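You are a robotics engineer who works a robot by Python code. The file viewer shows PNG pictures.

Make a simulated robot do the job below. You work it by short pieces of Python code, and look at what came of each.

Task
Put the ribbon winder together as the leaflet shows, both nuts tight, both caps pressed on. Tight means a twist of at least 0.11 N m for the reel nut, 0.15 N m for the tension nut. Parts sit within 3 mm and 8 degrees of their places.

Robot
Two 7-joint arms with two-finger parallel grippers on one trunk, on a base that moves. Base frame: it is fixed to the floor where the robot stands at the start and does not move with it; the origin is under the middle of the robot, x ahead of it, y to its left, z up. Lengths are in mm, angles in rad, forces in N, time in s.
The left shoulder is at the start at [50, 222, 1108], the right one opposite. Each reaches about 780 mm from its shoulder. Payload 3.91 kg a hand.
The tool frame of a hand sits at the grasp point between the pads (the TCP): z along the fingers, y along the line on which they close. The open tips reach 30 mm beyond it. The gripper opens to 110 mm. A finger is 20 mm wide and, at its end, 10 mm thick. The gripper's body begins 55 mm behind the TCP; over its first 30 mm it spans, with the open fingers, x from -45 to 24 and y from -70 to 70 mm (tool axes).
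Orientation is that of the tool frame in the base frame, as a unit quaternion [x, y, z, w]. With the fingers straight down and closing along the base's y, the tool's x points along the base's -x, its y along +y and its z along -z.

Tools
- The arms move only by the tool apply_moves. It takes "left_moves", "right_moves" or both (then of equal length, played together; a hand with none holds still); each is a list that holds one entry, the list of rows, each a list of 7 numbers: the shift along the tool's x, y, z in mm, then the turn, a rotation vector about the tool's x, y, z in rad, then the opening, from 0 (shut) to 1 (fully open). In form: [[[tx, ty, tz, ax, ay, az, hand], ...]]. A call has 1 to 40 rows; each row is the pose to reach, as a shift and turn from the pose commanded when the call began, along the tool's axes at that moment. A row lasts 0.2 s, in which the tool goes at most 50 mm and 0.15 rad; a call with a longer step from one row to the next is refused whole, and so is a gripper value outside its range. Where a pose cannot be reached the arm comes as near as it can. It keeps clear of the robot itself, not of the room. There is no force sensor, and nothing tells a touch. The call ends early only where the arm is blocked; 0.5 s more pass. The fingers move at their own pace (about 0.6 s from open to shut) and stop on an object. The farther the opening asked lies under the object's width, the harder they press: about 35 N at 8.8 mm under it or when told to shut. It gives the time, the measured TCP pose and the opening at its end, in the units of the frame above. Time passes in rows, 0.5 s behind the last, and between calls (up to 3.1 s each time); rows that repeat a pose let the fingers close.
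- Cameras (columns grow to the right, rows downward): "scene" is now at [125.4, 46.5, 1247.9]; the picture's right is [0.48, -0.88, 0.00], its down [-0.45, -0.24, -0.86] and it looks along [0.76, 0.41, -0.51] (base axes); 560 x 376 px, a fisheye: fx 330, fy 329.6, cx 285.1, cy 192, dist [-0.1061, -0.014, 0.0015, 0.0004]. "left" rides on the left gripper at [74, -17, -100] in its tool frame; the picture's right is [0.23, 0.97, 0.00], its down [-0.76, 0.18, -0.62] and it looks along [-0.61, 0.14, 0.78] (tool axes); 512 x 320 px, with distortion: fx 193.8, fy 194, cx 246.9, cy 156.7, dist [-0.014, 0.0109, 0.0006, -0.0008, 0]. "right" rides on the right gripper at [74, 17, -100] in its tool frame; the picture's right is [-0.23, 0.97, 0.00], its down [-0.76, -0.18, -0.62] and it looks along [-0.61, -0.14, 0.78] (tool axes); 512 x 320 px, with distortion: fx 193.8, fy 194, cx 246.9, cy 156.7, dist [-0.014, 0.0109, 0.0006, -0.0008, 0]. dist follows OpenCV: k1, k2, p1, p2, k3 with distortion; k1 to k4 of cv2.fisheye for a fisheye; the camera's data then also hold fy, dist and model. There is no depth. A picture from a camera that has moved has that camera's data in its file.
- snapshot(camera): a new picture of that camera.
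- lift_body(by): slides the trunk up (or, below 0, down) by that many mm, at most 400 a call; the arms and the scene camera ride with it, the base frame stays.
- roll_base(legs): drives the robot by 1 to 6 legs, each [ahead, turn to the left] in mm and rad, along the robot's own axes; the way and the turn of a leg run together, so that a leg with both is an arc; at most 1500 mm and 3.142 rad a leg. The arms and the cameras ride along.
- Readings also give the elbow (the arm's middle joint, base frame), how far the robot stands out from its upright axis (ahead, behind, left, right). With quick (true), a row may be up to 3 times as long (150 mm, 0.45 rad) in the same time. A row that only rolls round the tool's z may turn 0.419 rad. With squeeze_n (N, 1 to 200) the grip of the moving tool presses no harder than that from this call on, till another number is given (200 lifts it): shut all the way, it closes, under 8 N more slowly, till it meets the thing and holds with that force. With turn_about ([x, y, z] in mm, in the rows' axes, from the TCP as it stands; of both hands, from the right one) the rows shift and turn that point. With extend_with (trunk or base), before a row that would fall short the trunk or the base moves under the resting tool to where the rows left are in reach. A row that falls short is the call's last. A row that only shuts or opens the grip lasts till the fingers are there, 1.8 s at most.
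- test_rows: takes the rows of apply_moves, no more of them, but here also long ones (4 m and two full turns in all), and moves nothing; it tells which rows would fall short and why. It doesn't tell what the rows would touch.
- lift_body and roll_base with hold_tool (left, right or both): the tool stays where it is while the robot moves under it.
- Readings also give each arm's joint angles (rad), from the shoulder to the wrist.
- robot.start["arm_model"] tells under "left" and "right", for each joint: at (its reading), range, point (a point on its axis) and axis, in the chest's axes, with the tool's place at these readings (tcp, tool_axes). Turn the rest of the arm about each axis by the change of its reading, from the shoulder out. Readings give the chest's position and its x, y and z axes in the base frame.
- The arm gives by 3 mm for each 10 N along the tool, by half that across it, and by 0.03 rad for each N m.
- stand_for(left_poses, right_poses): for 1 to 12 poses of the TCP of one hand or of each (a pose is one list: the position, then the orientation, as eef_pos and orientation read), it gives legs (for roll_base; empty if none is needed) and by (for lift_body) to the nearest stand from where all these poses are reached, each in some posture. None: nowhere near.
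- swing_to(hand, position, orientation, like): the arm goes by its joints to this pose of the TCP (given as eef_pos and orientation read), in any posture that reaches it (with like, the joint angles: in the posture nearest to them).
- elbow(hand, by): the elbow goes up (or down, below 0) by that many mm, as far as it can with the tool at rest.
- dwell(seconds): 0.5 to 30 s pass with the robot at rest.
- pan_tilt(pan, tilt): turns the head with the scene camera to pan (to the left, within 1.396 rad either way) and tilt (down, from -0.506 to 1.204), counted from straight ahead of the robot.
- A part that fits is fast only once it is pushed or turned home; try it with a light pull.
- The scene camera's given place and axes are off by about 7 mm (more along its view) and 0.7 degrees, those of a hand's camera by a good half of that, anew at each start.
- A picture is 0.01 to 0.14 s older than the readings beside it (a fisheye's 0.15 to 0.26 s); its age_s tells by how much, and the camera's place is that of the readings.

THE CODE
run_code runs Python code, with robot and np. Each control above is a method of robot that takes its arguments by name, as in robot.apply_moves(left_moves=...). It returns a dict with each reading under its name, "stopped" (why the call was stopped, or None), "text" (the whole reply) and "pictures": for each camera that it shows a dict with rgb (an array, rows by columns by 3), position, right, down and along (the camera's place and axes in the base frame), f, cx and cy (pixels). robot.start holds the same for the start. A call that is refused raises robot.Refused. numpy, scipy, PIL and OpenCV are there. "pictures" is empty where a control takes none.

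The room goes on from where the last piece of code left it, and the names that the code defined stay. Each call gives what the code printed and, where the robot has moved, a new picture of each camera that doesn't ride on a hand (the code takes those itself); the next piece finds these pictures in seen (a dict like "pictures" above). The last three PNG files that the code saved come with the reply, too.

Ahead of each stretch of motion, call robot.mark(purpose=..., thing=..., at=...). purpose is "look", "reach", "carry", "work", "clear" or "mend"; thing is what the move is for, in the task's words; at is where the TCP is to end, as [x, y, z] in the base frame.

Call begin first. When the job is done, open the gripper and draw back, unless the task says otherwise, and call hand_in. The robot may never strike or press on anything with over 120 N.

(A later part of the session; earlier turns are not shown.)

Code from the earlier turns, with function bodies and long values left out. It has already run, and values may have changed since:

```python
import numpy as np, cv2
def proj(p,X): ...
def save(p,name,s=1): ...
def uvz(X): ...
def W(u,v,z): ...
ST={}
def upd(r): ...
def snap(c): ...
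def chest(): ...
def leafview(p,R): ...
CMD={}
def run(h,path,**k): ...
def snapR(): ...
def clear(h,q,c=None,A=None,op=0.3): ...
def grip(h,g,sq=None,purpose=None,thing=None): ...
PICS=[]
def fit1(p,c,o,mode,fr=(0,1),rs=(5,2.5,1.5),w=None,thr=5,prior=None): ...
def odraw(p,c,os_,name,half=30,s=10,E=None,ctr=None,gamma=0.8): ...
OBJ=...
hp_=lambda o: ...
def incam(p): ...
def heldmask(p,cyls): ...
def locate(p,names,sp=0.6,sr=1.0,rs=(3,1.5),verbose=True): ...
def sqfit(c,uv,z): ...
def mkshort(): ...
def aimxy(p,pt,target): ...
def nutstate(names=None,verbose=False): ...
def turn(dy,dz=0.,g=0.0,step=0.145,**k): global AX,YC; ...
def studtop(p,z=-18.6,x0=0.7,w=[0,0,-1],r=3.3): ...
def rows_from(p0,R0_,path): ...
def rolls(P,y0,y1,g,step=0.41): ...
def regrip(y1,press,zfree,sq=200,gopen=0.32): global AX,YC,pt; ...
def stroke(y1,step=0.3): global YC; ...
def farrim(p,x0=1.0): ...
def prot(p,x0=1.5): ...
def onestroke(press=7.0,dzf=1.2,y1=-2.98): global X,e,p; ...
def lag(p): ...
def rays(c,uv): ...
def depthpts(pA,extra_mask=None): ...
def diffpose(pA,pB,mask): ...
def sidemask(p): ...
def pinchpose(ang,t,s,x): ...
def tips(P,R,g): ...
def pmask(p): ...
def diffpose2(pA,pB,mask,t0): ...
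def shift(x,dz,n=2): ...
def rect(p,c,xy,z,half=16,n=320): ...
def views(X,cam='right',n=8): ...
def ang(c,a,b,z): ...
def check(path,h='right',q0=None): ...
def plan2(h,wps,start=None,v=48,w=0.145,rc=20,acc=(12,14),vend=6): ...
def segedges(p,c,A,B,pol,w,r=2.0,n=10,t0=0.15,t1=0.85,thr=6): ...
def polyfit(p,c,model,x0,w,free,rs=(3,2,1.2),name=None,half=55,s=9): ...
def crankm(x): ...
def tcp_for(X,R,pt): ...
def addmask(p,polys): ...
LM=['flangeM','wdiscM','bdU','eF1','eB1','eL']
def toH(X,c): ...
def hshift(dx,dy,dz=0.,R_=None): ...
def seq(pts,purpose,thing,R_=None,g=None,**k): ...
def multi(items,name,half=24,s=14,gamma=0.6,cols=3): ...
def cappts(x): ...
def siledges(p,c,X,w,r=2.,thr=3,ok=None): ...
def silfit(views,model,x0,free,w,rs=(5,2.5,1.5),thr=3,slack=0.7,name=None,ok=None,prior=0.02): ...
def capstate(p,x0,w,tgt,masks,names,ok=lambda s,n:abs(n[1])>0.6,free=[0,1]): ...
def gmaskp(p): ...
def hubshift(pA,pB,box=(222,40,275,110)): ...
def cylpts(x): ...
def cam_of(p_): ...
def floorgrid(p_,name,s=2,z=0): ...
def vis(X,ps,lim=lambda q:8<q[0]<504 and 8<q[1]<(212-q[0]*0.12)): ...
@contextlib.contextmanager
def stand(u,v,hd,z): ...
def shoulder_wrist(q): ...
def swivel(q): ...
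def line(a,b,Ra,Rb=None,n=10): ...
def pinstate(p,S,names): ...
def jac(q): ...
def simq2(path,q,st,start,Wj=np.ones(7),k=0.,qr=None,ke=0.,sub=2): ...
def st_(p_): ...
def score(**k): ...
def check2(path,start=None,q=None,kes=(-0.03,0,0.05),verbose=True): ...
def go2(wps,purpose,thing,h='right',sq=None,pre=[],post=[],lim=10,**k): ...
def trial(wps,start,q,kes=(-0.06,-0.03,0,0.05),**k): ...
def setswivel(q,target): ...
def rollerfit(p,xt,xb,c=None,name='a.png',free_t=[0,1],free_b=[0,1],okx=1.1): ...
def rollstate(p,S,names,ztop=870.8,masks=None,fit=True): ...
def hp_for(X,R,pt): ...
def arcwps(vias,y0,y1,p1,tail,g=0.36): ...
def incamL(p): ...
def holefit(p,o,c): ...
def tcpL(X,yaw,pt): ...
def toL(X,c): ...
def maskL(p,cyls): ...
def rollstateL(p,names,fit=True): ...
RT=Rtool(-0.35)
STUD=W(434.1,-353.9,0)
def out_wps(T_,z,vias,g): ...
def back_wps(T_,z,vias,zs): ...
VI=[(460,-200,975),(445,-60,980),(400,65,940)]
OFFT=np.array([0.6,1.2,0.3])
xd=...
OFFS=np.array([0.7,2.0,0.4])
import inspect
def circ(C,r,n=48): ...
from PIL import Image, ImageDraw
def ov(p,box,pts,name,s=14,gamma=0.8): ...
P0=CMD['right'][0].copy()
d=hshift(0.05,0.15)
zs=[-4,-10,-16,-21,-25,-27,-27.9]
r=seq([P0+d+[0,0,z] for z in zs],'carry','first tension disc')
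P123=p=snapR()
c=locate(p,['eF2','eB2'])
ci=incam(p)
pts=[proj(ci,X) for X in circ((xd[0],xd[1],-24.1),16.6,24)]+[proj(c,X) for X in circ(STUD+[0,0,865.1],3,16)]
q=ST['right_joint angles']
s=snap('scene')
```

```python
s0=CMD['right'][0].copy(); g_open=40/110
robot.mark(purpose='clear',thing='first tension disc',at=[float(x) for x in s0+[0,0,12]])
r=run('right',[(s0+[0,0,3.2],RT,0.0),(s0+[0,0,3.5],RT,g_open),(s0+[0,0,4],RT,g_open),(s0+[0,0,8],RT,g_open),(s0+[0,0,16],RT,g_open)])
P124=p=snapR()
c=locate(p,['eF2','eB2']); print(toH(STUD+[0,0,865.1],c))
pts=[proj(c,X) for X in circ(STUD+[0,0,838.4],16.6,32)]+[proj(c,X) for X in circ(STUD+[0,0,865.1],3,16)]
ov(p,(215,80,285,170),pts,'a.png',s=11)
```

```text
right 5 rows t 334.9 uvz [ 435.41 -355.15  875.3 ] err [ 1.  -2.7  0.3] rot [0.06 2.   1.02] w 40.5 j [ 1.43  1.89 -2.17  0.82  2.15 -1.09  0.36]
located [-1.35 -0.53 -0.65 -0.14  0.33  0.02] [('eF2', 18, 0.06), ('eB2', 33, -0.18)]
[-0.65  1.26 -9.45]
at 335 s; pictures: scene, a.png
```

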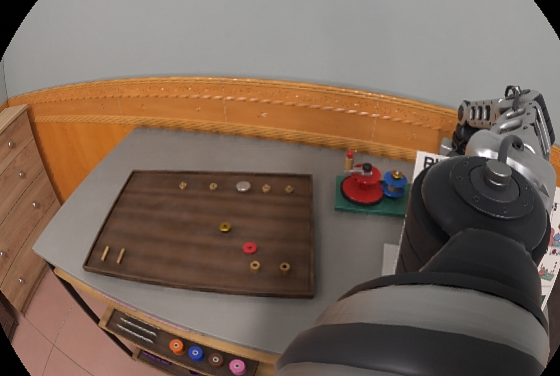

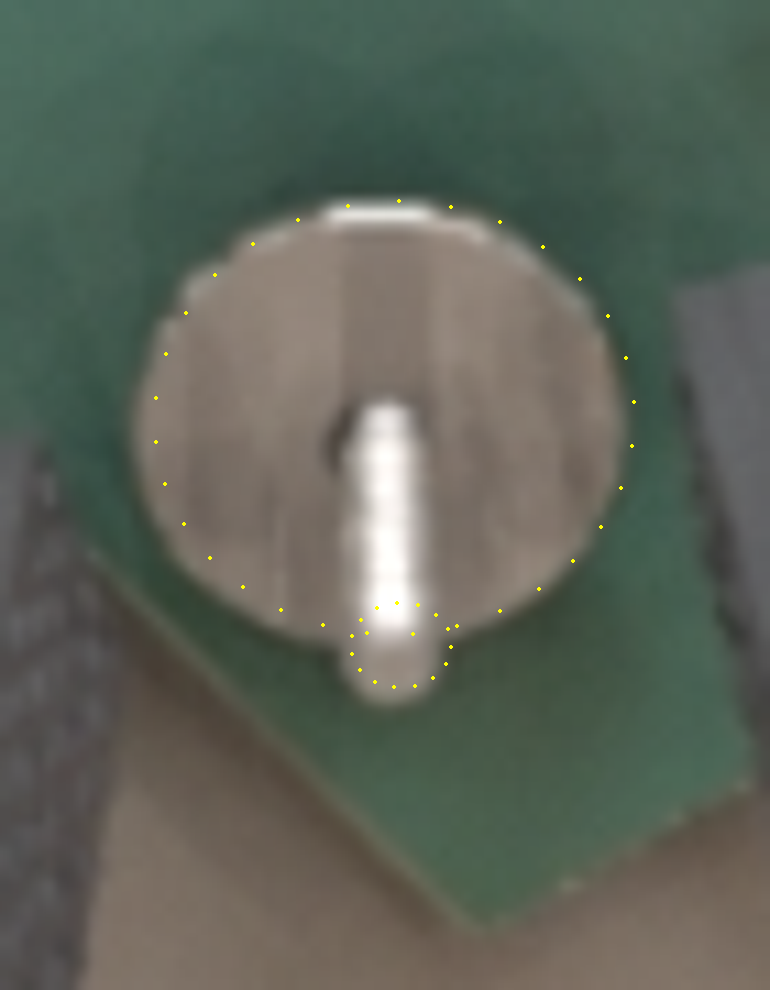

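```python
TD2=W(364.8,144.7,818.6)
L_=[]
for i,pp_ in enumerate(PICS):
    try:
        q=proj(pp_,TD2); d=TD2-np.array(pp_['position'])
        if 20<q[0]<490 and 10<q[1]<200 and d@np.array(pp_['along'])>0: L_.append((i,np.round(q),round(np.linalg.norm(d)),round(np.degrees(np.arcsin(-d[2]/np.linalg.norm(d))))))
    except Exception as e: pass
print(L_)
L_=[]
B=STUD+[0,0,833.2]
for i,pp_ in enumerate(PICS):
    try:
        q=proj(pp_,B); d=B-np.array(pp_['position'])
        if 20<q[0]<490 and 10<q[1]<200 and d@np.array(pp_['along'])>0: L_.append((i,np.round(q),round(np.linalg.norm(d)),round(np.degrees(np.arcsin(-d[2]/np.linalg.norm(d))))))
    except Exception as e: pass
print(L_)
import os,glob
print(sorted(glob.glob('*.png'),key=os.path.getmtime))
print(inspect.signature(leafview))
```

```text
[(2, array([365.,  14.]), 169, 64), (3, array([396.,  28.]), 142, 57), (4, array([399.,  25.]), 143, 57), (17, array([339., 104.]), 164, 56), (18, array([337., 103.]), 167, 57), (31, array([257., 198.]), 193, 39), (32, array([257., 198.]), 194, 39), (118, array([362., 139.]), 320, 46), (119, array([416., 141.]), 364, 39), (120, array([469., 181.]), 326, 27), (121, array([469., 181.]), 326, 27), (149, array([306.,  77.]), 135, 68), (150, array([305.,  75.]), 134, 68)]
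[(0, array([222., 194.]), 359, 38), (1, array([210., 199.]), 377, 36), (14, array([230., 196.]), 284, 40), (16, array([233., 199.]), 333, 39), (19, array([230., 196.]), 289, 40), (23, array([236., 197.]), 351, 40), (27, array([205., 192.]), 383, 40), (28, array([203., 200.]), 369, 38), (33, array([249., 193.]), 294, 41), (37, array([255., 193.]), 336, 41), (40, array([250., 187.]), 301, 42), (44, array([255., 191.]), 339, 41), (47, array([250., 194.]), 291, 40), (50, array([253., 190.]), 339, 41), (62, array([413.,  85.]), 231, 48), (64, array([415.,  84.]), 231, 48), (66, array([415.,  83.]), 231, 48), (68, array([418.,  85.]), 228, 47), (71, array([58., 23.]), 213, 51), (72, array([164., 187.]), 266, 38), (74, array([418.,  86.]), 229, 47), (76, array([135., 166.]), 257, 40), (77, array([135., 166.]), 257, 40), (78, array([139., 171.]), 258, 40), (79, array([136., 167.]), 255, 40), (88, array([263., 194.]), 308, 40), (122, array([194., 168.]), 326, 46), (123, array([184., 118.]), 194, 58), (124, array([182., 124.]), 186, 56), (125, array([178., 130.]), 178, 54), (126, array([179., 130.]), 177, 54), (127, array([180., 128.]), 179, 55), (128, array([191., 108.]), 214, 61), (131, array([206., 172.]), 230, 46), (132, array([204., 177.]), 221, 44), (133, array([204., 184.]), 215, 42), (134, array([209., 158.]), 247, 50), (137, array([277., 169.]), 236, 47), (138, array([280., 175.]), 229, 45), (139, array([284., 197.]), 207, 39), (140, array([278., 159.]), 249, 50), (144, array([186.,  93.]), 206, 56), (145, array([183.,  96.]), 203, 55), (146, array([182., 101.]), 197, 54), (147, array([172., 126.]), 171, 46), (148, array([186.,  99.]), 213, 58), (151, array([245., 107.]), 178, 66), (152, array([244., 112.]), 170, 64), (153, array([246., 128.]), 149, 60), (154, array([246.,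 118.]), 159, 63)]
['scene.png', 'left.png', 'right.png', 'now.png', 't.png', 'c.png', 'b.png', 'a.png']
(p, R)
at 335 s; pictures: none, as the robot has not moved
```

```python
def tile(items,name,half=22,s=10,gamma=0.8):
    ims=[]
    for pp_,X in items:
        q=np.round(proj(pp_,X)).astype(int); box=(q[0]-half,q[1]-half,q[0]+half,q[1]+half)
        ims.append(Image.fromarray((255*(pp_['rgb']/255.)**gamma).astype(np.uint8)).crop(box).resize((2*half*s,2*half*s),Image.BICUBIC))
    n=len(ims); cols=min(n,3); rows=(n+cols-1)//cols
    out=Image.new('RGB',(cols*2*half*s,rows*2*half*s))
    for i,im in enumerate(ims): out.paste(im,((i%cols)*2*half*s,(i//cols)*2*half*s))
    out.save(name)
tile([(PICS[i],TD2) for i in (3,17,31,120,149,150)],'a.png',half=34,s=6)
tile([(PICS[i],STUD+[0,0,840]) for i in (125,133,139,147,148,151)],'b.png',half=30,s=7)
```

```text
at 335 s; pictures: a.png, b.png
```

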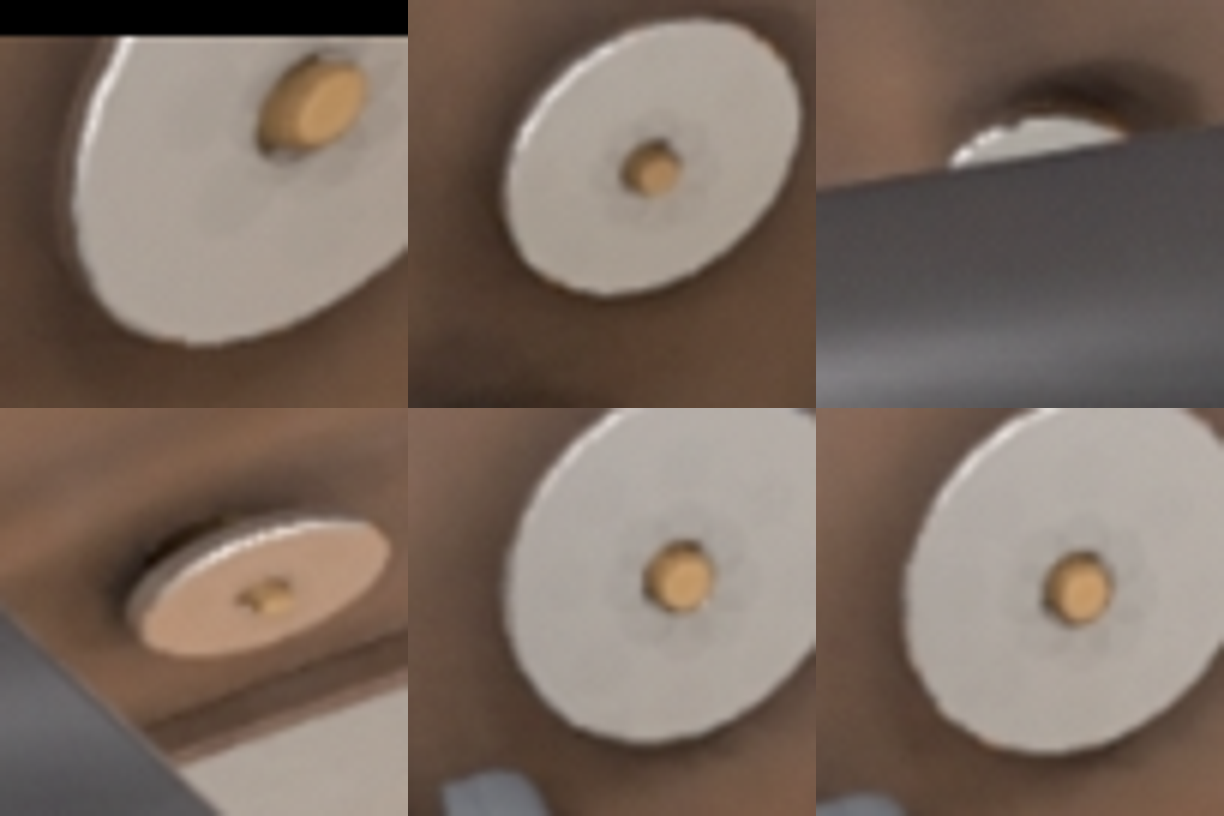

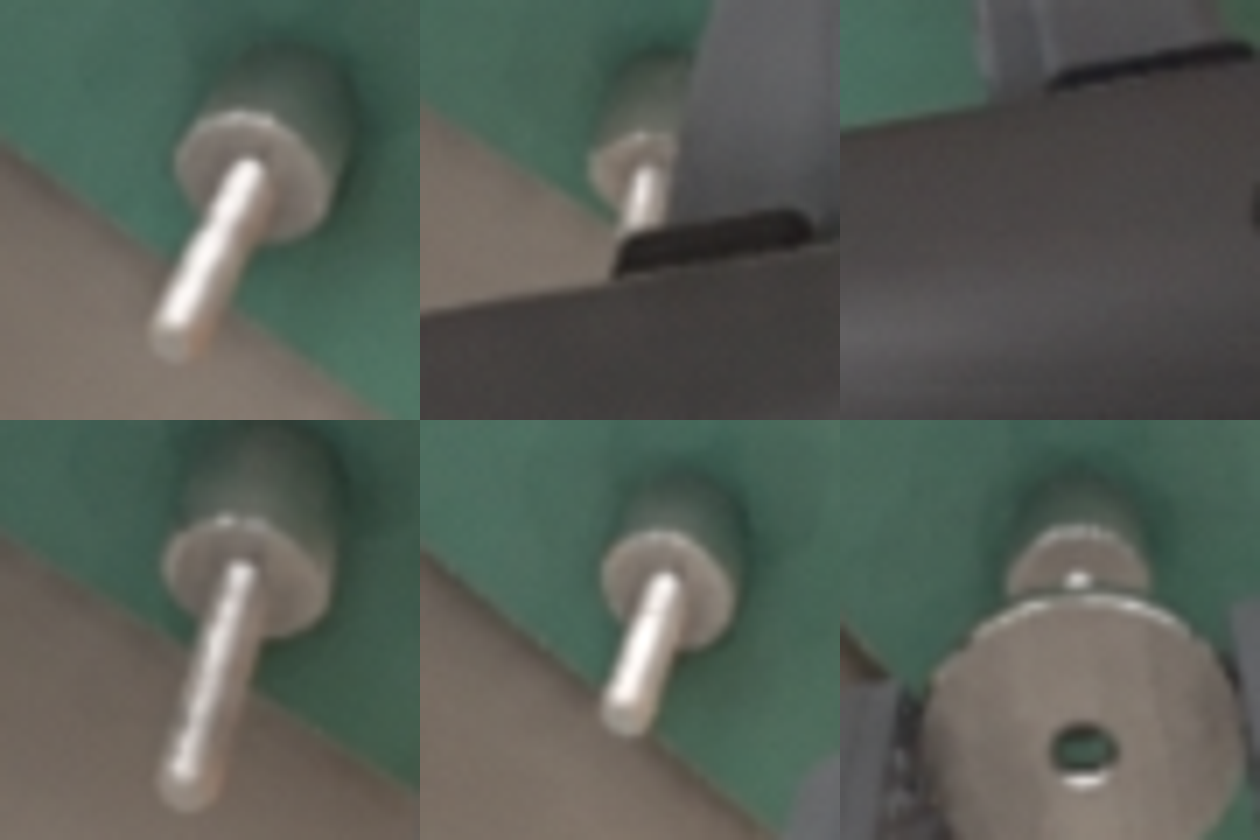

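```python
print(OFFT,OFFS,VI,CMD['right'][0],uvz(CMD['right'][0]))
print([ (l if not isinstance(l,dict) else {k:l[k] for k in l}) for l in LM][:30])
print(OBJ.keys() if isinstance(OBJ,dict) else None)
for k in ['td2','pad','nutTh','tboss']:
    print(k,OBJ.get(k))
for i in (149,150): print(PICS[i]['cmd'][0],uvz(PICS[i]['cmd'][0]),PICS[i]['st']['right_eef_pos'],PICS[i]['st']['right_width'])
```

```text
[0.6 1.2 0.3] [0.7 2.  0.4] [(460, -200, 975), (445, -60, 980), (400, 65, 940)] [974.   95.4 875. ] [ 435.22 -352.28  875.  ]
['flangeM', 'wdiscM', 'bdU', 'eF1', 'eB1', 'eL']
dict_keys(['wash1', 'wash2', 'pad', 'nutR', 'nutT', 'td1', 'td2', 'bd1', 'bd2', 'core', 'handle', 'roll1', 'flange', 'post1', 'post2', 's1', 's2', 'eF', 'eB', 'eL', 'drum', 'stud', 'w1', 'w2', 'wdisc', 'tyre', 'drum2', 'stud2', 'eF1', 'eB1', 'eF2', 'eB2', 'flangeM', 'wdiscM', 'bdM', 'nutRh', 'nutTh', 'bdU', 'tboss', 's1t', 's2t'])
td2 (array([763.92, 551.31,  16.61, 818.65,   1.46]), 'sil', [-0.33, -0.33, -0.33])
pad (array([619.32, 433.13,  13.65, 812.2 ,   0.24]), 'sil', [-1, 0.5, 0.5])
nutTh (array([633.98, 504.95,   3.19, 821.53,   0.  ]), 'top', [0.5, 0.5, 0])
tboss (array([973.39,  93.53,   9.  , 833.2 ,  17.  ]), 'far', [-0.8, 0, -0.2])
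[789.76 504.19 843.8 ] [376.02  92.18 843.8 ] [789.1, 503.3, 843.0] 43.2
[789.84 505.48 843.8 ] [376.46  93.4  843.8 ] [789.9, 504.6, 843.1] 32.5
at 335 s; pictures: none, as the robot has not moved
```

```python
print(OBJ['td1'][0])
dd=np.r_[np.array([789.84,505.48])-OBJ['td1'][0][:2],0]; print(dd)
T2=np.r_[OBJ['td2'][0][:2],0]+dd*[1,1,0]
g=44/110
s0=CMD['right'][0].copy()
pre=[(s0+[0,0,12],RT,g),(s0+[0,0,32],RT,g)]
wps=[(s0+[0,0,65],RT,g)]+out_wps(T2,845.4,VI,g)
q=ST['right_joint angles']
t,ends,path=trial(wps,CMD['right'],q); print(t,len(path))
print([np.round(uvz(x[0])) for x in path])
```

```text
[789.13 503.05  16.65 818.53   1.11]
[0.71 2.43 0.  ]
 |   34 sw 1.59 j1 1.13 j2 0.91 e0 |   33 sw 1.60 j1 1.13 j2 0.91 e0 |   32 sw 1.60 j1 1.13 j2 0.91 e0 |   31 sw 1.60 j1 1.12 j2 0.91 e0 17
[array([ 435., -352.,  892.]), array([ 436., -349.,  930.]), array([ 442., -309.,  950.]), array([ 449., -265.,  960.]), array([ 457., -220.,  970.]), array([ 457., -175.,  976.]), array([ 452., -128.,  978.]), array([447., -82., 979.]), array([437., -38., 973.]), array([422.,   4., 960.]), array([407.,  46., 946.]), array([392.,  83., 928.]), array([380., 114., 907.]), array([370., 138., 890.]), array([366., 147., 870.]), array([366., 147., 854.]), array([366., 147., 845.])]
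at 335 s; pictures: none, as the robot has not moved
```

```python
r=go2(wps,'reach','second tension disc',acc=(25,8),vend=5,rc=25)
P125=p=snapR()
c=locate(p,['td2','pad','nutTh'])
print(toH(np.r_[OBJ['td2'][0][:2],818.65],c))
ci=incam(p)
o=np.array([0,0,16.65,-26.0,1.4]); 
o2,E,m=fit1(p,ci,o,'sil',fr=(0,1),w=[-.33,-.33,-.33],rs=(4,2,1),thr=3); print(o2,len(E[0]),m)
odraw(p,ci,[o2],'a.png',half=40,s=10)
```

```text
right 17 rows t 338.7 uvz [364.56 146.15 844.6 ] err [-1.33 -1.15 -0.8 ] rot [ 4.   -0.12 -0.98] w 43.4 j [ 1.14  0.92 -1.33  0.68  1.49 -1.3   1.34]
   predicted clearance [ 31.  41. 152. 103.] now [ 70.  80. 316. 294.] (1.55, 79, 565)
located [-0.69 -1.06 -0.43 -0.1   0.04 -0.  ] [('td2', 52, -0.17)]
[  0.22   0.02 -25.56]
[  0.46  -0.    16.65 -26.     1.4 ] 52 0.23408518782988014
at 339 s; pictures: scene, a.png
```

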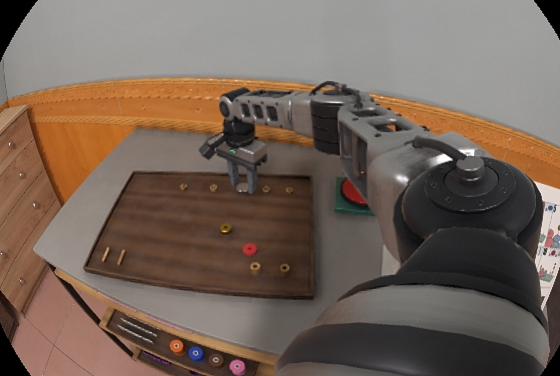

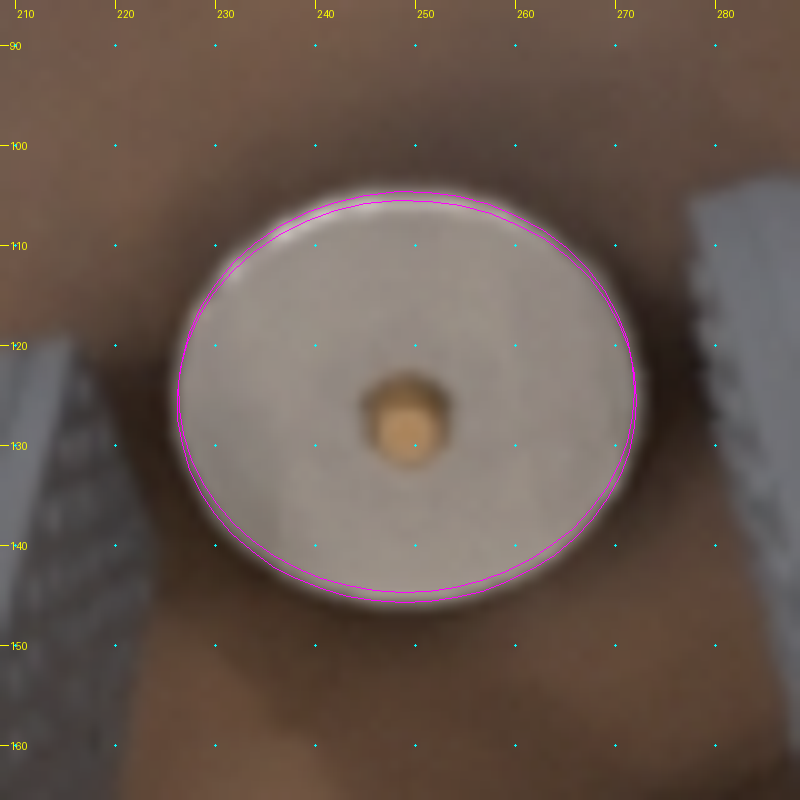

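```python
r=grip('right',0.0,200,'reach','second tension disc')
P126=p=snapR(); ci=incam(p)
o2,E,m=fit1(p,ci,np.array([0,0,16.65,-26.0,1.4]),'sil',fr=(0,1),w=[-.33,-.33,-.33],rs=(4,2,1),thr=3); print(o2,len(E[0]),m)
odraw(p,ci,[o2],'a.png',half=40,s=10)
s0=CMD['right'][0].copy()
wb=back_wps(T2,845.4,VI[::-1],900.4); wb[-1]=(wb[-1][0]+OFFS*[1,1,0]+[-0.35,0.15,0],RT,0); wb[-2]=(wb[-2][0]+OFFS*[1,1,0],RT,0)
pre=[(s0+[0,0,3],RT,0),(s0+[0,0,10],RT,0)]
t,ends,path=trial(wb,pre[-1],ST['right_joint angles']); print(t,len(path)); print([np.round(uvz(x[0])) for x in path]); print(np.round(ends,2))
```

```text
right 1 rows t 339.5 uvz [364.79 145.87 844.5 ] err [-1.03 -1.35 -0.9 ] rot [ 4.   -0.12 -0.98] w 32.6 j [ 1.14  0.92 -1.33  0.68  1.49 -1.3   1.34]
[  0.28  -0.01  16.65 -26.     1.4 ] 33 0.23571026676968743
 |   37 sw 0.95 j1 1.37 j2 1.93 e0 |   37 sw 0.94 j1 1.37 j2 1.93 e0 |   38 sw 0.94 j1 1.36 j2 1.93 e0 |   38 sw 0.92 j1 1.35 j2 1.93 e0 16
[array([366., 147., 873.]), array([376., 122., 902.]), array([392.,  85., 927.]), array([407.,  44., 947.]), array([423.,   1., 961.]), array([438., -42., 974.]), array([448., -88., 979.]), array([ 453., -136.,  977.]), array([ 458., -184.,  976.]), array([ 455., -231.,  971.]), array([ 448., -277.,  965.]), array([ 441., -317.,  960.]), array([ 436., -346.,  950.]), array([ 435., -352.,  926.]), array([ 435., -352.,  909.]), array([ 435., -352.,  900.])]
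[[ 1.37  1.93 -2.03  0.87  2.07 -1.15  0.41]
 [ 1.37  1.93 -2.02  0.87  2.08 -1.14  0.41]
 [ 1.36  1.93 -2.02  0.87  2.08 -1.14  0.41]
 [ 1.35  1.93 -2.02  0.87  2.1  -1.14  0.4 ]]
at 340 s; pictures: scene, a.png
```

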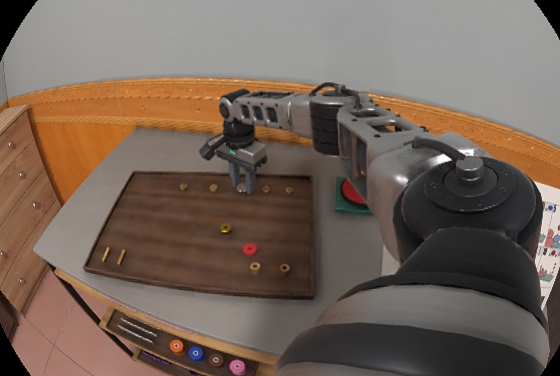

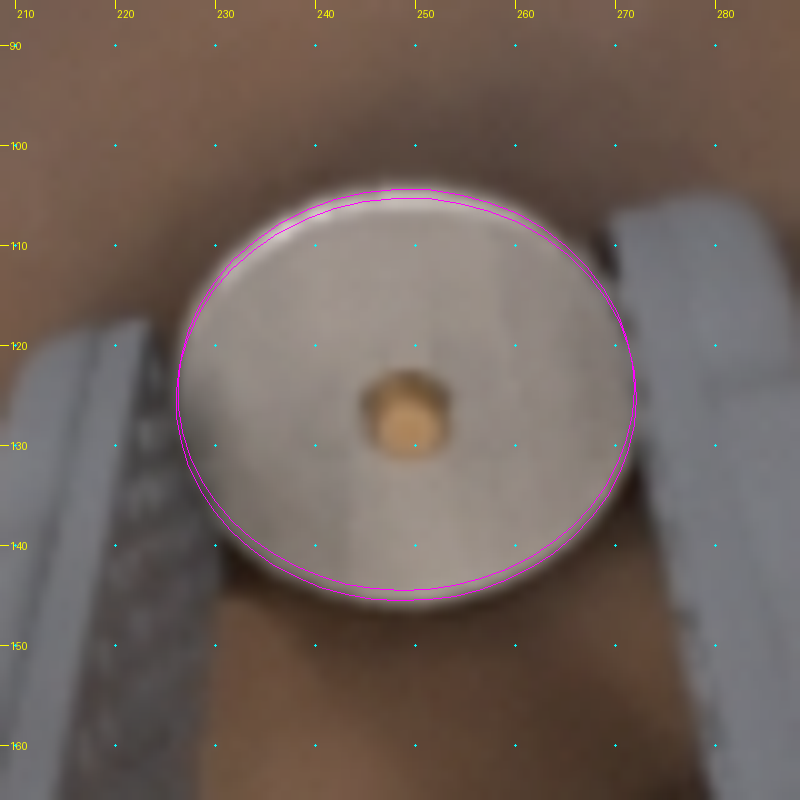

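```python
wb[-1]=(np.array([973.75,95.3,900.4]),RT,0)
r=go2(wb,'carry','second tension disc',pre=pre,acc=(25,8),vend=5,rc=25)
P127=p=snapR(); ci=incam(p)
heldmask(p,[[0.2,0,17.2,-26,4]])
c=locate(p,['tboss','eF2','eB2'][1:]); print(toH(STUD+[0,0,865.1],c))
pts=[proj(ci,X) for X in circ((0.28,0,-26),16.65,32)]+[proj(ci,X) for X in circ((0.28,0,-26),3.4,12)]+[proj(c,X) for X in circ(STUD+[0,0,838.0],16.65,48)]
ov(p,(218,75,282,155),pts,'a.png',s=12)
```

```text
right 18 rows t 343.6 uvz [ 434.32 -353.57  900.8 ] err [-0.25 -1.4   0.4 ] rot [ 4.   -0.12 -0.98] w 32.6 j [ 1.38  1.94 -2.01  0.88  2.05 -1.16  0.41]
   predicted clearance [ 37.  47. 152. 102.] now [ 84.  45. 152. 106.] (0.97, 106, 547)
located [-0.35 -0.14  0.11  0.02  0.09 -0.14] [('eF2', 19, 0.08), ('eB2', 33, -0.02)]
[  0.27   0.75 -35.3 ]
at 344 s; pictures: scene, a.png
```

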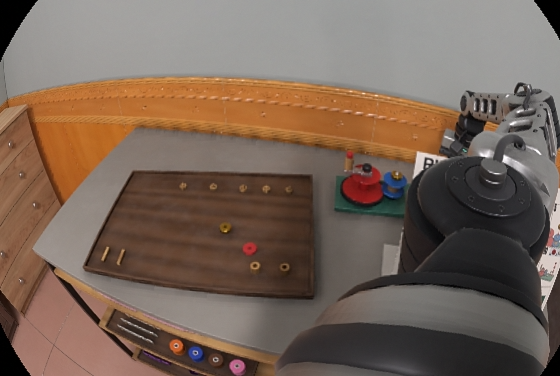

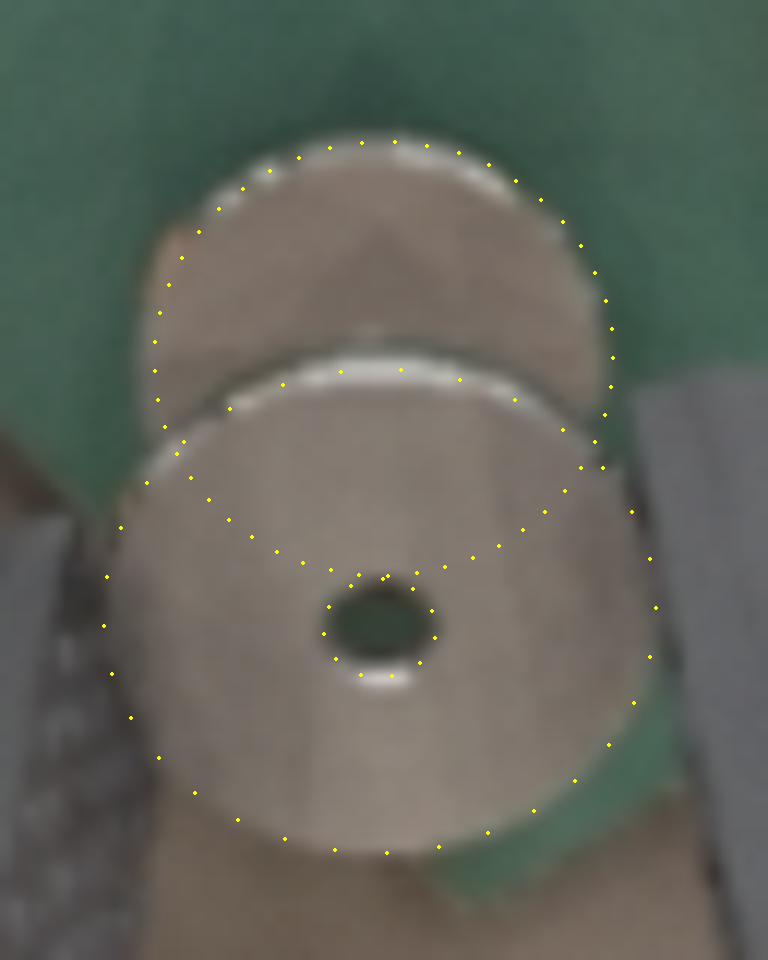

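```python
P0=CMD['right'][0].copy(); d=hshift(0.0,0.55)
r=seq([P0+d+[0,0,-3],P0+d+[0,0,-6],P0+d+[0,0,-8.8]],'carry','second tension disc')
print(CMD['right'][0]-ST['right_eef_pos'])
P128=p=snapR(); heldmask(p,[[0.2,0,17.2,-26,4]])
c=locate(p,['eF2','eB2']); print(toH(STUD+[0,0,865.1],c))
ci=incam(p); pts=[proj(ci,X) for X in circ((0.28,0,-26),16.65,32)]+[proj(c,X) for X in circ(STUD+[0,0,865.1],3,16)]
ov(p,(218,75,282,155),pts,'a.png',s=12)
```

```text
right 3 rows t 344.5 uvz [ 434.16 -353.74  891.7 ] err [-0.38 -2.15  0.1 ] rot [ 4.   -0.12 -0.98] w 32.6 j [ 1.41  1.92 -2.07  0.85  2.08 -1.14  0.39]
[ 0.38  2.15 -0.1 ]
located [-0.33 -0.13 -0.65 -0.28  0.08  0.37] [('eF2', 19, -0.07), ('eB2', 34, -0.14)]
[  0.19  -0.44 -26.09]
at 345 s; pictures: scene, a.png
```

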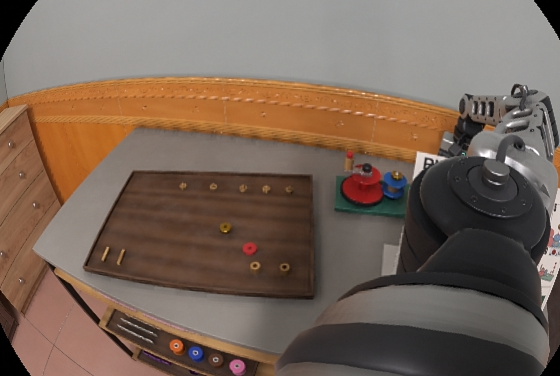

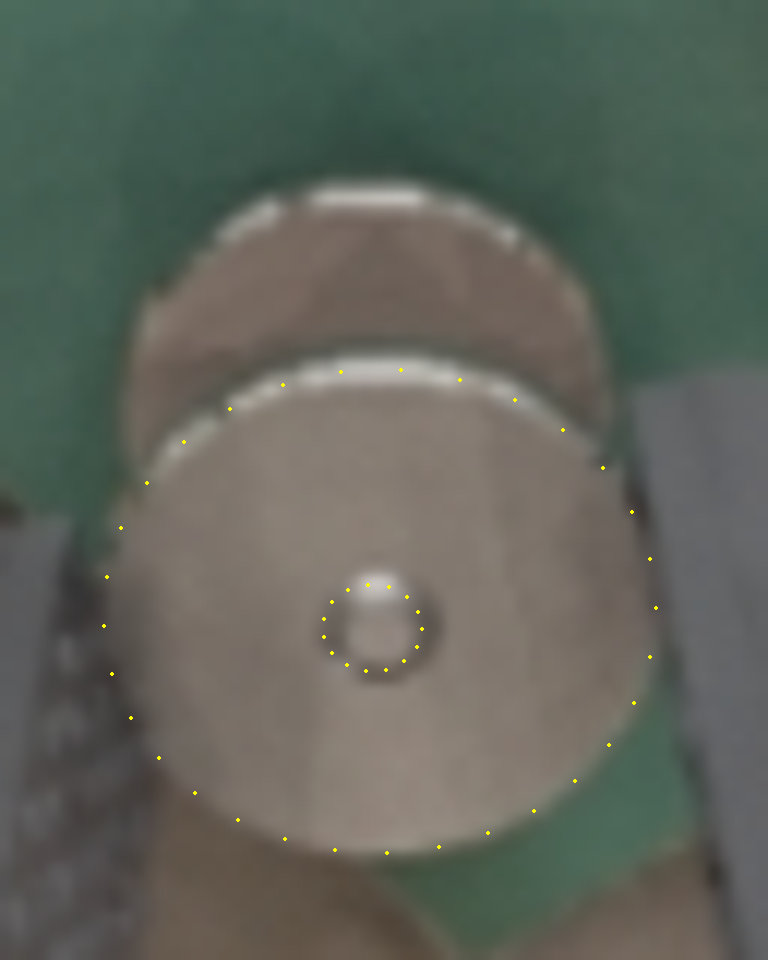

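```python
P0=CMD['right'][0].copy(); d=hshift(0.0,0.0)
r=seq([P0+d+[0,0,z] for z in (-4,-10,-15.5,-19.5,-22,-23)],'carry','second tension disc')
print(CMD['right'][0]-ST['right_eef_pos'])
P129=p=snapR(); heldmask(p,[[0.2,0,17.2,-26,4]])
c=locate(p,['eF2','eB2']); print(toH(STUD+[0,0,865.1],c))
ci=incam(p); pts=[proj(ci,X) for X in circ((0.28,0,-26),16.65,32)]+[proj(c,X) for X in circ(STUD+[0,0,865.1],3,16)]
ov(p,(218,85,282,165),pts,'a.png',s=12)
```

```text
right 6 rows t 346.0 uvz [ 433.46 -352.59  869.2 ] err [-1.38 -1.25  0.6 ] rot [ 2.   -0.06 -0.98] w 32.6 j [ 1.49  1.89 -2.22  0.81  2.13 -1.09  0.36]
[ 1.38  1.25 -0.6 ]
located [-0.1  -0.04 -0.08 -0.06  0.01  0.05] [('eF2', 19, -0.01), ('eB2', 33, -0.01)]
[ 0.64 -0.4  -4.35]
at 346 s; pictures: scene, a.png
```

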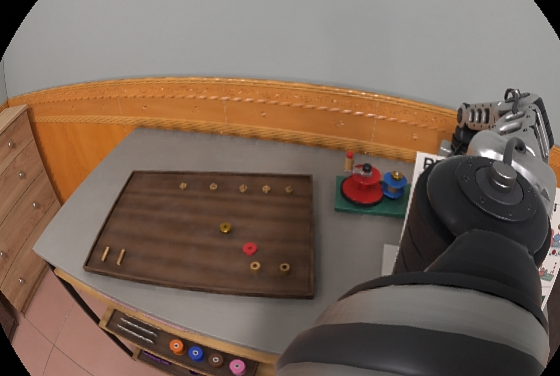

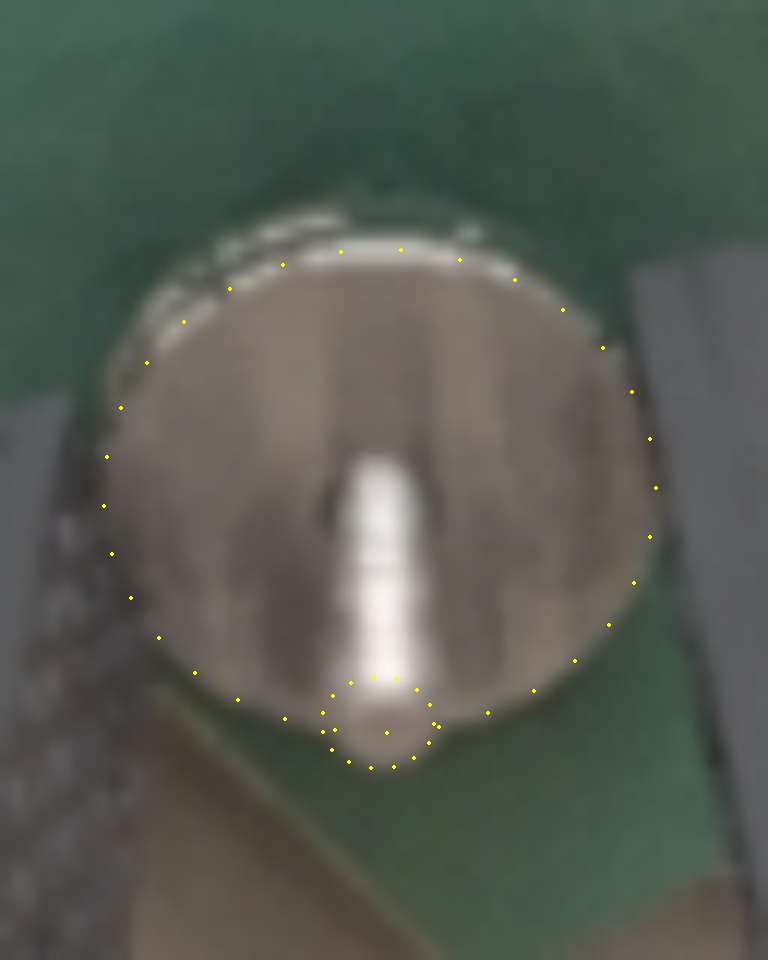

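```python
TP=np.r_[OBJ['pad'][0][:2],0]; TN=np.r_[OBJ['nutTh'][0][:2],0]
print(uvz(TP),uvz(TN),uvz(np.array(ST['right_elbow'])))
```

```text
[192.35  73.02   0.  ] [227.  137.6   0. ] [ 177.1  -342.09 1184.4 ]
at 346 s; pictures: none, as the robot has not moved
```

```python
import time
q0=np.array(ST['right_joint angles']); st0=tuple(CMD['right']); g=38/110
up=[(st0[0]+[0,0,z],RT,g) for z in (10,30,55,75)]
qU=simq2(up,q0,ST,st0)[-1]; print(qU.round(2),swivel(qU),clear('right',qU))
routes={'r1':[(420,-230,1000),(370,-80,1010),(260,40,960)],
        'r2':[(400,-230,1030),(330,-80,1040),(230,40,980)],
        'r3':[(440,-230,980),(400,-80,985),(280,40,950)],
        'r4':[(380,-250,1060),(290,-90,1060),(220,40,980)]}
t0=time.time()
for sw in (None,0.7,0.55,0.4):
    qs=qU if sw is None else setswivel(qU,sw)
    c_,A_=chest(); print('sw',sw,qs.round(2),'elbow z',(c_+A_@shoulder_wrist(qs)[3])[2].round())
    for k,v_ in routes.items():
        t,ends,path=trial(out_wps(TP,838,v_,g),up[-1],qs,kes=(-0.04,0,0.05)); print('  ',k,t,len(path))
print(time.time()-t0)
```

```text
[ 1.28  1.99 -1.8   0.93  1.98 -1.26  0.45] (1.07, 113, 541) [104.  69. 152. 103.]
sw None [ 1.28  1.99 -1.8   0.93  1.98 -1.26  0.45] elbow z 2404.0
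   r1  |    8 sw 1.42 j1 0.91 j2 1.32 e0 |    6 sw 1.43 j1 0.88 j2 1.32 e0 |    4 sw 1.44 j1 0.84 j2 1.31 e0 16
   r2  |    2 sw 1.45 j1 0.82 j2 1.31 e0 |   -1 sw 1.47 j1 0.77 j2 1.31 e0 |   -4 sw 1.49 j1 0.72 j2 1.30 e0 17
   r3  |   12 sw 1.40 j1 0.98 j2 1.32 e0 |   11 sw 1.40 j1 0.96 j2 1.32 e0 |    9 sw 1.41 j1 0.93 j2 1.32 e0 16
   r4  |   -3 sw 1.48 j1 0.73 j2 1.30 e0 |   -8 sw 1.51 j1 0.67 j2 1.29 e0 |  -14 sw 1.54 j1 0.58 j2 1.28 e0 17
sw 0.7 [ 0.88  1.96 -1.76  0.93  2.34 -1.12  0.35] elbow z 2436.0
   r1  |  -29 sw 1.68 j1 0.35 j2 1.21 e0 |  -30 sw 1.71 j1 0.31 j2 1.19 e0 |  -31 sw 1.76 j1 0.27 j2 1.16 e0 16
   r2  |   72 sw 0.82 j1 -1.10 j2 2.08 e0 |   72 sw 0.81 j1 -1.10 j2 2.09 e0 |   72 sw 0.71 j1 -1.06 j2 2.16 e0 17
   r3  |  -20 sw 1.59 j1 0.50 j2 1.26 e0 |  -22 sw 1.60 j1 0.47 j2 1.25 e0 |  -24 sw 1.61 j1 0.45 j2 1.24 e0 16
   r4  |   58 sw 0.76 j1 -1.08 j2 2.12 e0 |   58 sw 0.66 j1 -1.04 j2 2.20 e0 |   58 sw 0.52 j1 -1.02 j2 2.31 e0 17
sw 0.55 [ 0.72  1.95 -1.74  0.93  2.49 -1.08  0.29] elbow z 2445.0
   r1  |   83 sw 0.78 j1 -1.09 j2 2.11 e0 |   83 sw 0.71 j1 -1.06 j2 2.16 e0 |   83 sw 0.60 j1 -1.03 j2 2.25 e0 16
   r2  |   72 sw 0.56 j1 -1.03 j2 2.28 e0 |   72 sw 0.46 j1 -1.02 j2 2.35 e0 |   72 sw 0.37 j1 -1.02 j2 2.42 e0 17
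   r3  |  -31 sw 1.80 j1 0.23 j2 1.12 e0 |  -32 sw 1.83 j1 0.21 j2 1.10 e0 |   64 sw 0.88 j1 -1.14 j2 2.04 e0 16
   r4  |   58 sw 0.37 j1 -1.02 j2 2.42 e0 |   58 sw 0.31 j1 -1.02 j2 2.47 e0 |   58 sw 0.25 j1 -1.02 j2 2.51 e0 17
sw 0.4 [ 0.53  1.94 -1.71  0.93  2.66 -1.04  0.23] elbow z 2453.0
   r1  |   83 sw 0.34 j1 -1.02 j2 2.44 e0 |   83 sw 0.30 j1 -1.02 j2 2.48 e0 |   83 sw 0.26 j1 -1.02 j2 2.51 e0 16
   r2  |   72 sw 0.22 j1 -1.03 j2 2.54 e0 |   72 sw 0.20 j1 -1.03 j2 2.55 e0 |   72 sw 0.18 j1 -1.03 j2 2.57 e1 17
   r3  |  101 sw 0.57 j1 -1.03 j2 2.27 e0 |  101 sw 0.49 j1 -1.02 j2 2.33 e0 |  101 sw 0.41 j1 -1.02 j2 2.39 e0 16
   r4  |   58 sw 0.18 j1 -1.03 j2 2.57 e1 |   58 sw 0.17 j1 -1.03 j2 2.57 e2 |   58 sw 0.17 j1 -1.03 j2 2.57 e3 17
3.319011926651001
at 346 s; pictures: none, as the robot has not moved
```

```python
import copy
print(ST['chest position'],ST.get('trunk travel left (down, up)'))
STsave=copy.deepcopy(dict(ST)); 
def sim_round(dz,vias,T,zg,zs,q,start):
    t,ends,path=trial([(start[0]+[0,0,30],RT,g)]+out_wps(T,zg,vias,g),start,q,kes=(-0.04,0,0.05)); print('   out ',t,len(path))
    qe=ends[1]; st1=path[-1]
    t,ends,path=trial(back_wps(T,zg,vias[::-1],zs),st1,qe,kes=(-0.04,0,0.05)); print('   back',t,len(path),ends[1].round(2))
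    st2=path[-1]; dn=[(STUD+[0,0,z],RT,0) for z in (890,880,868)]
    Q_=simq2(dn,ends[1],ST,st2); print('   at stud',Q_[-1].round(2),clear('right',Q_[-1]),swivel(Q_[-1]))
    return Q_[-1],dn[-1]
for dz in (30,45):
    ST['chest position']=list(np.array(STsave['chest position'])+[0,0,dz])
    for k,v_ in {'r3':[(440,-230,980),(400,-80,985),(280,40,950)],'r5':[(455,-220,975),(420,-70,980),(300,50,930)],'r6':[(445,-220,975),(380,-90,985),(270,30,930)]}.items():
        print(dz,k)
        qe,se=sim_round(dz,v_,TP,838,902,q0,(st0[0]+[0,0,dz],RT,g))
        qe,se=sim_round(dz,[v_[0],v_[1],(v_[2][0]+15,v_[2][1]+35,v_[2][2])],TN,842,905,qe,se)
ST['chest position']=STsave['chest position']
```

```text
[211.8, 78.3, 1189.0] [-433.0, 50.0]
30 r3
   out   |   39 sw 1.32 j1 1.04 j2 1.28 e0 |   38 sw 1.33 j1 1.03 j2 1.28 e0 |   37 sw 1.33 j1 1.01 j2 1.28 e0 17
   back  |   44 sw 0.90 j1 1.49 j2 1.90 e0 |   44 sw 0.88 j1 1.47 j2 1.89 e0 |   44 sw 0.85 j1 1.44 j2 1.88 e0 17 [ 1.47  1.89 -2.2   0.82  2.14 -1.09  0.37]
   at stud [ 1.68  1.83 -2.52  0.72  2.26 -1.03  0.3 ] [ 77.  36. 151. 100.] (0.76, 85, 562)
   out   |   45 sw 1.42 j1 1.08 j2 1.09 e0 |   45 sw 1.42 j1 1.08 j2 1.09 e0 |   44 sw 1.42 j1 1.07 j2 1.09 e0 18
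   back  |   47 sw 0.91 j1 1.48 j2 1.90 e0 |   47 sw 0.89 j1 1.46 j2 1.90 e0 |   47 sw 0.87 j1 1.44 j2 1.89 e0 18 [ 1.46  1.9  -2.18  0.83  2.12 -1.1   0.37]
   at stud [ 1.68  1.83 -2.52  0.72  2.26 -1.03  0.3 ] [ 77.  36. 151. 100.] (0.76, 85, 562)
30 r5
   out   |   42 sw 1.30 j1 1.08 j2 1.28 e0 |   42 sw 1.31 j1 1.08 j2 1.28 e0 |   41 sw 1.31 j1 1.07 j2 1.28 e0 17
   back  |   47 sw 0.90 j1 1.50 j2 1.90 e0 |   47 sw 0.89 j1 1.48 j2 1.89 e0 |   47 sw 0.87 j1 1.46 j2 1.89 e0 18 [ 1.48  1.89 -2.2   0.82  2.13 -1.09  0.37]
   at stud [ 1.69  1.83 -2.52  0.72  2.25 -1.03  0.31] [ 76.  36. 151. 100.] (0.77, 85, 562)
   out   |   47 sw 1.38 j1 1.14 j2 1.09 e0 |   47 sw 1.38 j1 1.14 j2 1.09 e0 |   47 sw 1.37 j1 1.14 j2 1.09 e0 18
   back  |   54 sw 0.93 j1 1.50 j2 1.91 e0 |   54 sw 0.92 j1 1.49 j2 1.90 e0 |   54 sw 0.91 j1 1.48 j2 1.90 e0 18 [ 1.49  1.9  -2.18  0.83  2.09 -1.11  0.38]
   at stud [ 1.71  1.84 -2.52  0.72  2.21 -1.04  0.31] [ 75.  35. 151. 100.] (0.8, 85, 562)
30 r6
   out   |   41 sw 1.31 j1 1.07 j2 1.28 e0 |   40 sw 1.32 j1 1.05 j2 1.28 e0 |   38 sw 1.33 j1 1.03 j2 1.28 e0 17
   back  |   45 sw 0.91 j1 1.50 j2 1.90 e0 |   45 sw 0.89 j1 1.48 j2 1.89 e0 |   45 sw 0.85 j1 1.44 j2 1.89 e0 17 [ 1.48  1.89 -2.2   0.82  2.13 -1.09  0.37]
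   at stud [ 1.69  1.83 -2.52  0.72  2.25 -1.03  0.31] [ 76.  36. 151. 100.] (0.77, 85, 562)
   out   |   47 sw 1.40 j1 1.11 j2 1.09 e0 |   47 sw 1.40 j1 1.11 j2 1.09 e0 |   47 sw 1.41 j1 1.10 j2 1.09 e0 17
   back  |   50 sw 0.93 j1 1.50 j2 1.91 e0 |   50 sw 0.91 j1 1.48 j2 1.90 e0 |   51 sw 0.88 j1 1.45 j2 1.90 e0 17 [ 1.48  1.9  -2.18  0.83  2.11 -1.1   0.38]
   at stud [ 1.7   1.83 -2.52  0.72  2.23 -1.03  0.31] [ 76.  35. 151. 100.] (0.79, 85, 562)
45 r3
   out   |   52 sw 1.29 j1 1.06 j2 1.25 e0 |   51 sw 1.29 j1 1.04 j2 1.25 e0 |   50 sw 1.30 j1 1.03 j2 1.25 e0 17
   back  |   57 sw 0.84 j1 1.55 j2 1.86 e0 |   57 sw 0.81 j1 1.53 j2 1.86 e0 |   57 sw 0.79 j1 1.50 j2 1.85 e0 17 [ 1.53  1.86 -2.32  0.78  2.2  -1.06  0.34]
   at stud [ 1.84  1.82 -2.57  0.68  2.28 -1.02  0.28] [ 81.  48. 161. 120.] (0.88, 78, 566)
   out   |   49 sw 1.35 j1 1.13 j2 1.07 e0 |   49 sw 1.35 j1 1.13 j2 1.07 e0 |   49 sw 1.35 j1 1.12 j2 1.07 e0 18
   back  |   61 sw 0.90 j1 1.58 j2 1.88 e0 |   61 sw 0.88 j1 1.57 j2 1.88 e0 |   62 sw 0.86 j1 1.55 j2 1.88 e0 18 [ 1.57  1.88 -2.29  0.79  2.13 -1.08  0.36]
   at stud [ 1.89  1.84 -2.57  0.67  2.19 -1.04  0.3 ] [ 77.  43. 159. 116.] (0.93, 78, 566)
45 r5
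   out   |   56 sw 1.27 j1 1.10 j2 1.25 e0 |   55 sw 1.27 j1 1.10 j2 1.25 e0 |   55 sw 1.27 j1 1.09 j2 1.25 e0 17
   back  |   60 sw 0.83 j1 1.55 j2 1.86 e0 |   60 sw 0.82 j1 1.54 j2 1.86 e0 |   61 sw 0.80 j1 1.52 j2 1.86 e0 18 [ 1.54  1.86 -2.32  0.78  2.19 -1.06  0.34]
   at stud [ 1.84  1.82 -2.57  0.68  2.26 -1.02  0.28] [ 81.  47. 161. 120.] (0.88, 78, 566)
   out   |   49 sw 1.30 j1 1.19 j2 1.07 e0 |   49 sw 1.30 j1 1.20 j2 1.07 e0 |   49 sw 1.29 j1 1.20 j2 1.07 e0 18
   back  |   59 sw 0.93 j1 1.61 j2 1.89 e0 |   60 sw 0.92 j1 1.60 j2 1.89 e0 |   60 sw 0.91 j1 1.59 j2 1.89 e0 18 [ 1.6   1.89 -2.29  0.79  2.09 -1.09  0.37]
   at stud [ 1.92  1.85 -2.57  0.67  2.14 -1.05  0.31] [ 75.  40. 157. 114.] (0.97, 78, 566)
45 r6
   out   |   54 sw 1.28 j1 1.08 j2 1.25 e0 |   53 sw 1.28 j1 1.06 j2 1.25 e0 |   51 sw 1.29 j1 1.05 j2 1.25 e0 17
   back  |   58 sw 0.84 j1 1.56 j2 1.87 e0 |   58 sw 0.82 j1 1.53 j2 1.86 e0 |   58 sw 0.79 j1 1.51 j2 1.85 e0 17 [ 1.53  1.86 -2.32  0.78  2.2  -1.06  0.34]
   at stud [ 1.84  1.82 -2.57  0.68  2.27 -1.02  0.28] [ 81.  47. 161. 120.] (0.88, 78, 566)
   out   |   49 sw 1.32 j1 1.16 j2 1.07 e0 |   50 sw 1.33 j1 1.15 j2 1.07 e0 |   50 sw 1.33 j1 1.15 j2 1.07 e0 17
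   back  |   60 sw 0.92 j1 1.60 j2 1.89 e0 |   61 sw 0.90 j1 1.59 j2 1.88 e0 |   61 sw 0.88 j1 1.57 j2 1.88 e0 17 [ 1.59  1.88 -2.29  0.79  2.11 -1.09  0.36]
   at stud [ 1.91  1.85 -2.57  0.67  2.16 -1.05  0.31] [ 76.  41. 158. 115.] (0.95, 78, 566)
at 346 s; pictures: none, as the robot has not moved
```

```python
s0=CMD['right'][0].copy(); g=39/110
robot.mark(purpose='clear',thing='second tension disc',at=[float(x) for x in s0+[0,0,29]])
r=run('right',[(s0+[0,0,0.6],RT,g),(s0+[0,0,1.0],RT,g)])
r=robot.lift_body(by=28); upd(r); print(r['stopped'],r['chest position'],r['right_eef_pos'],r['trunk travel left (down, up)'])
CMD['right'][0]=CMD['right'][0]+[0,0,28]; print(CMD['right'][0]-ST['right_eef_pos'])
P130=p=snapR()
c=locate(p,['eF2','eB2']); print(toH(STUD+[0,0,865.1],c))
pts=[proj(c,X) for X in circ(STUD+[0,0,842.5],16.65,32)]+[proj(c,X) for X in circ(STUD+[0,0,865.1],3,16)]
ov(p,(215,75,285,155),pts,'a.png',s=11)
```

```text
right 2 rows t 346.8 uvz [ 433.95 -354.09  868.  ] err [-0.48 -2.55 -1.6 ] rot [ 1.94 -2.06 -0.98] w 39.6 j [ 1.5   1.89 -2.23  0.81  2.14 -1.09  0.36]
None [211.9, 78.2, 1216.7] [973.4, 93.9, 897.1] [-461.0, 22.0]
[0.38 1.95 0.5 ]
located [-0.73 -0.29 -0.55 -0.21  0.21  0.13] [('eF2', 19, -0.02), ('eB2', 34, -0.15)]
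[  0.32  -0.52 -31.75]
at 348 s; pictures: scene, a.png
```

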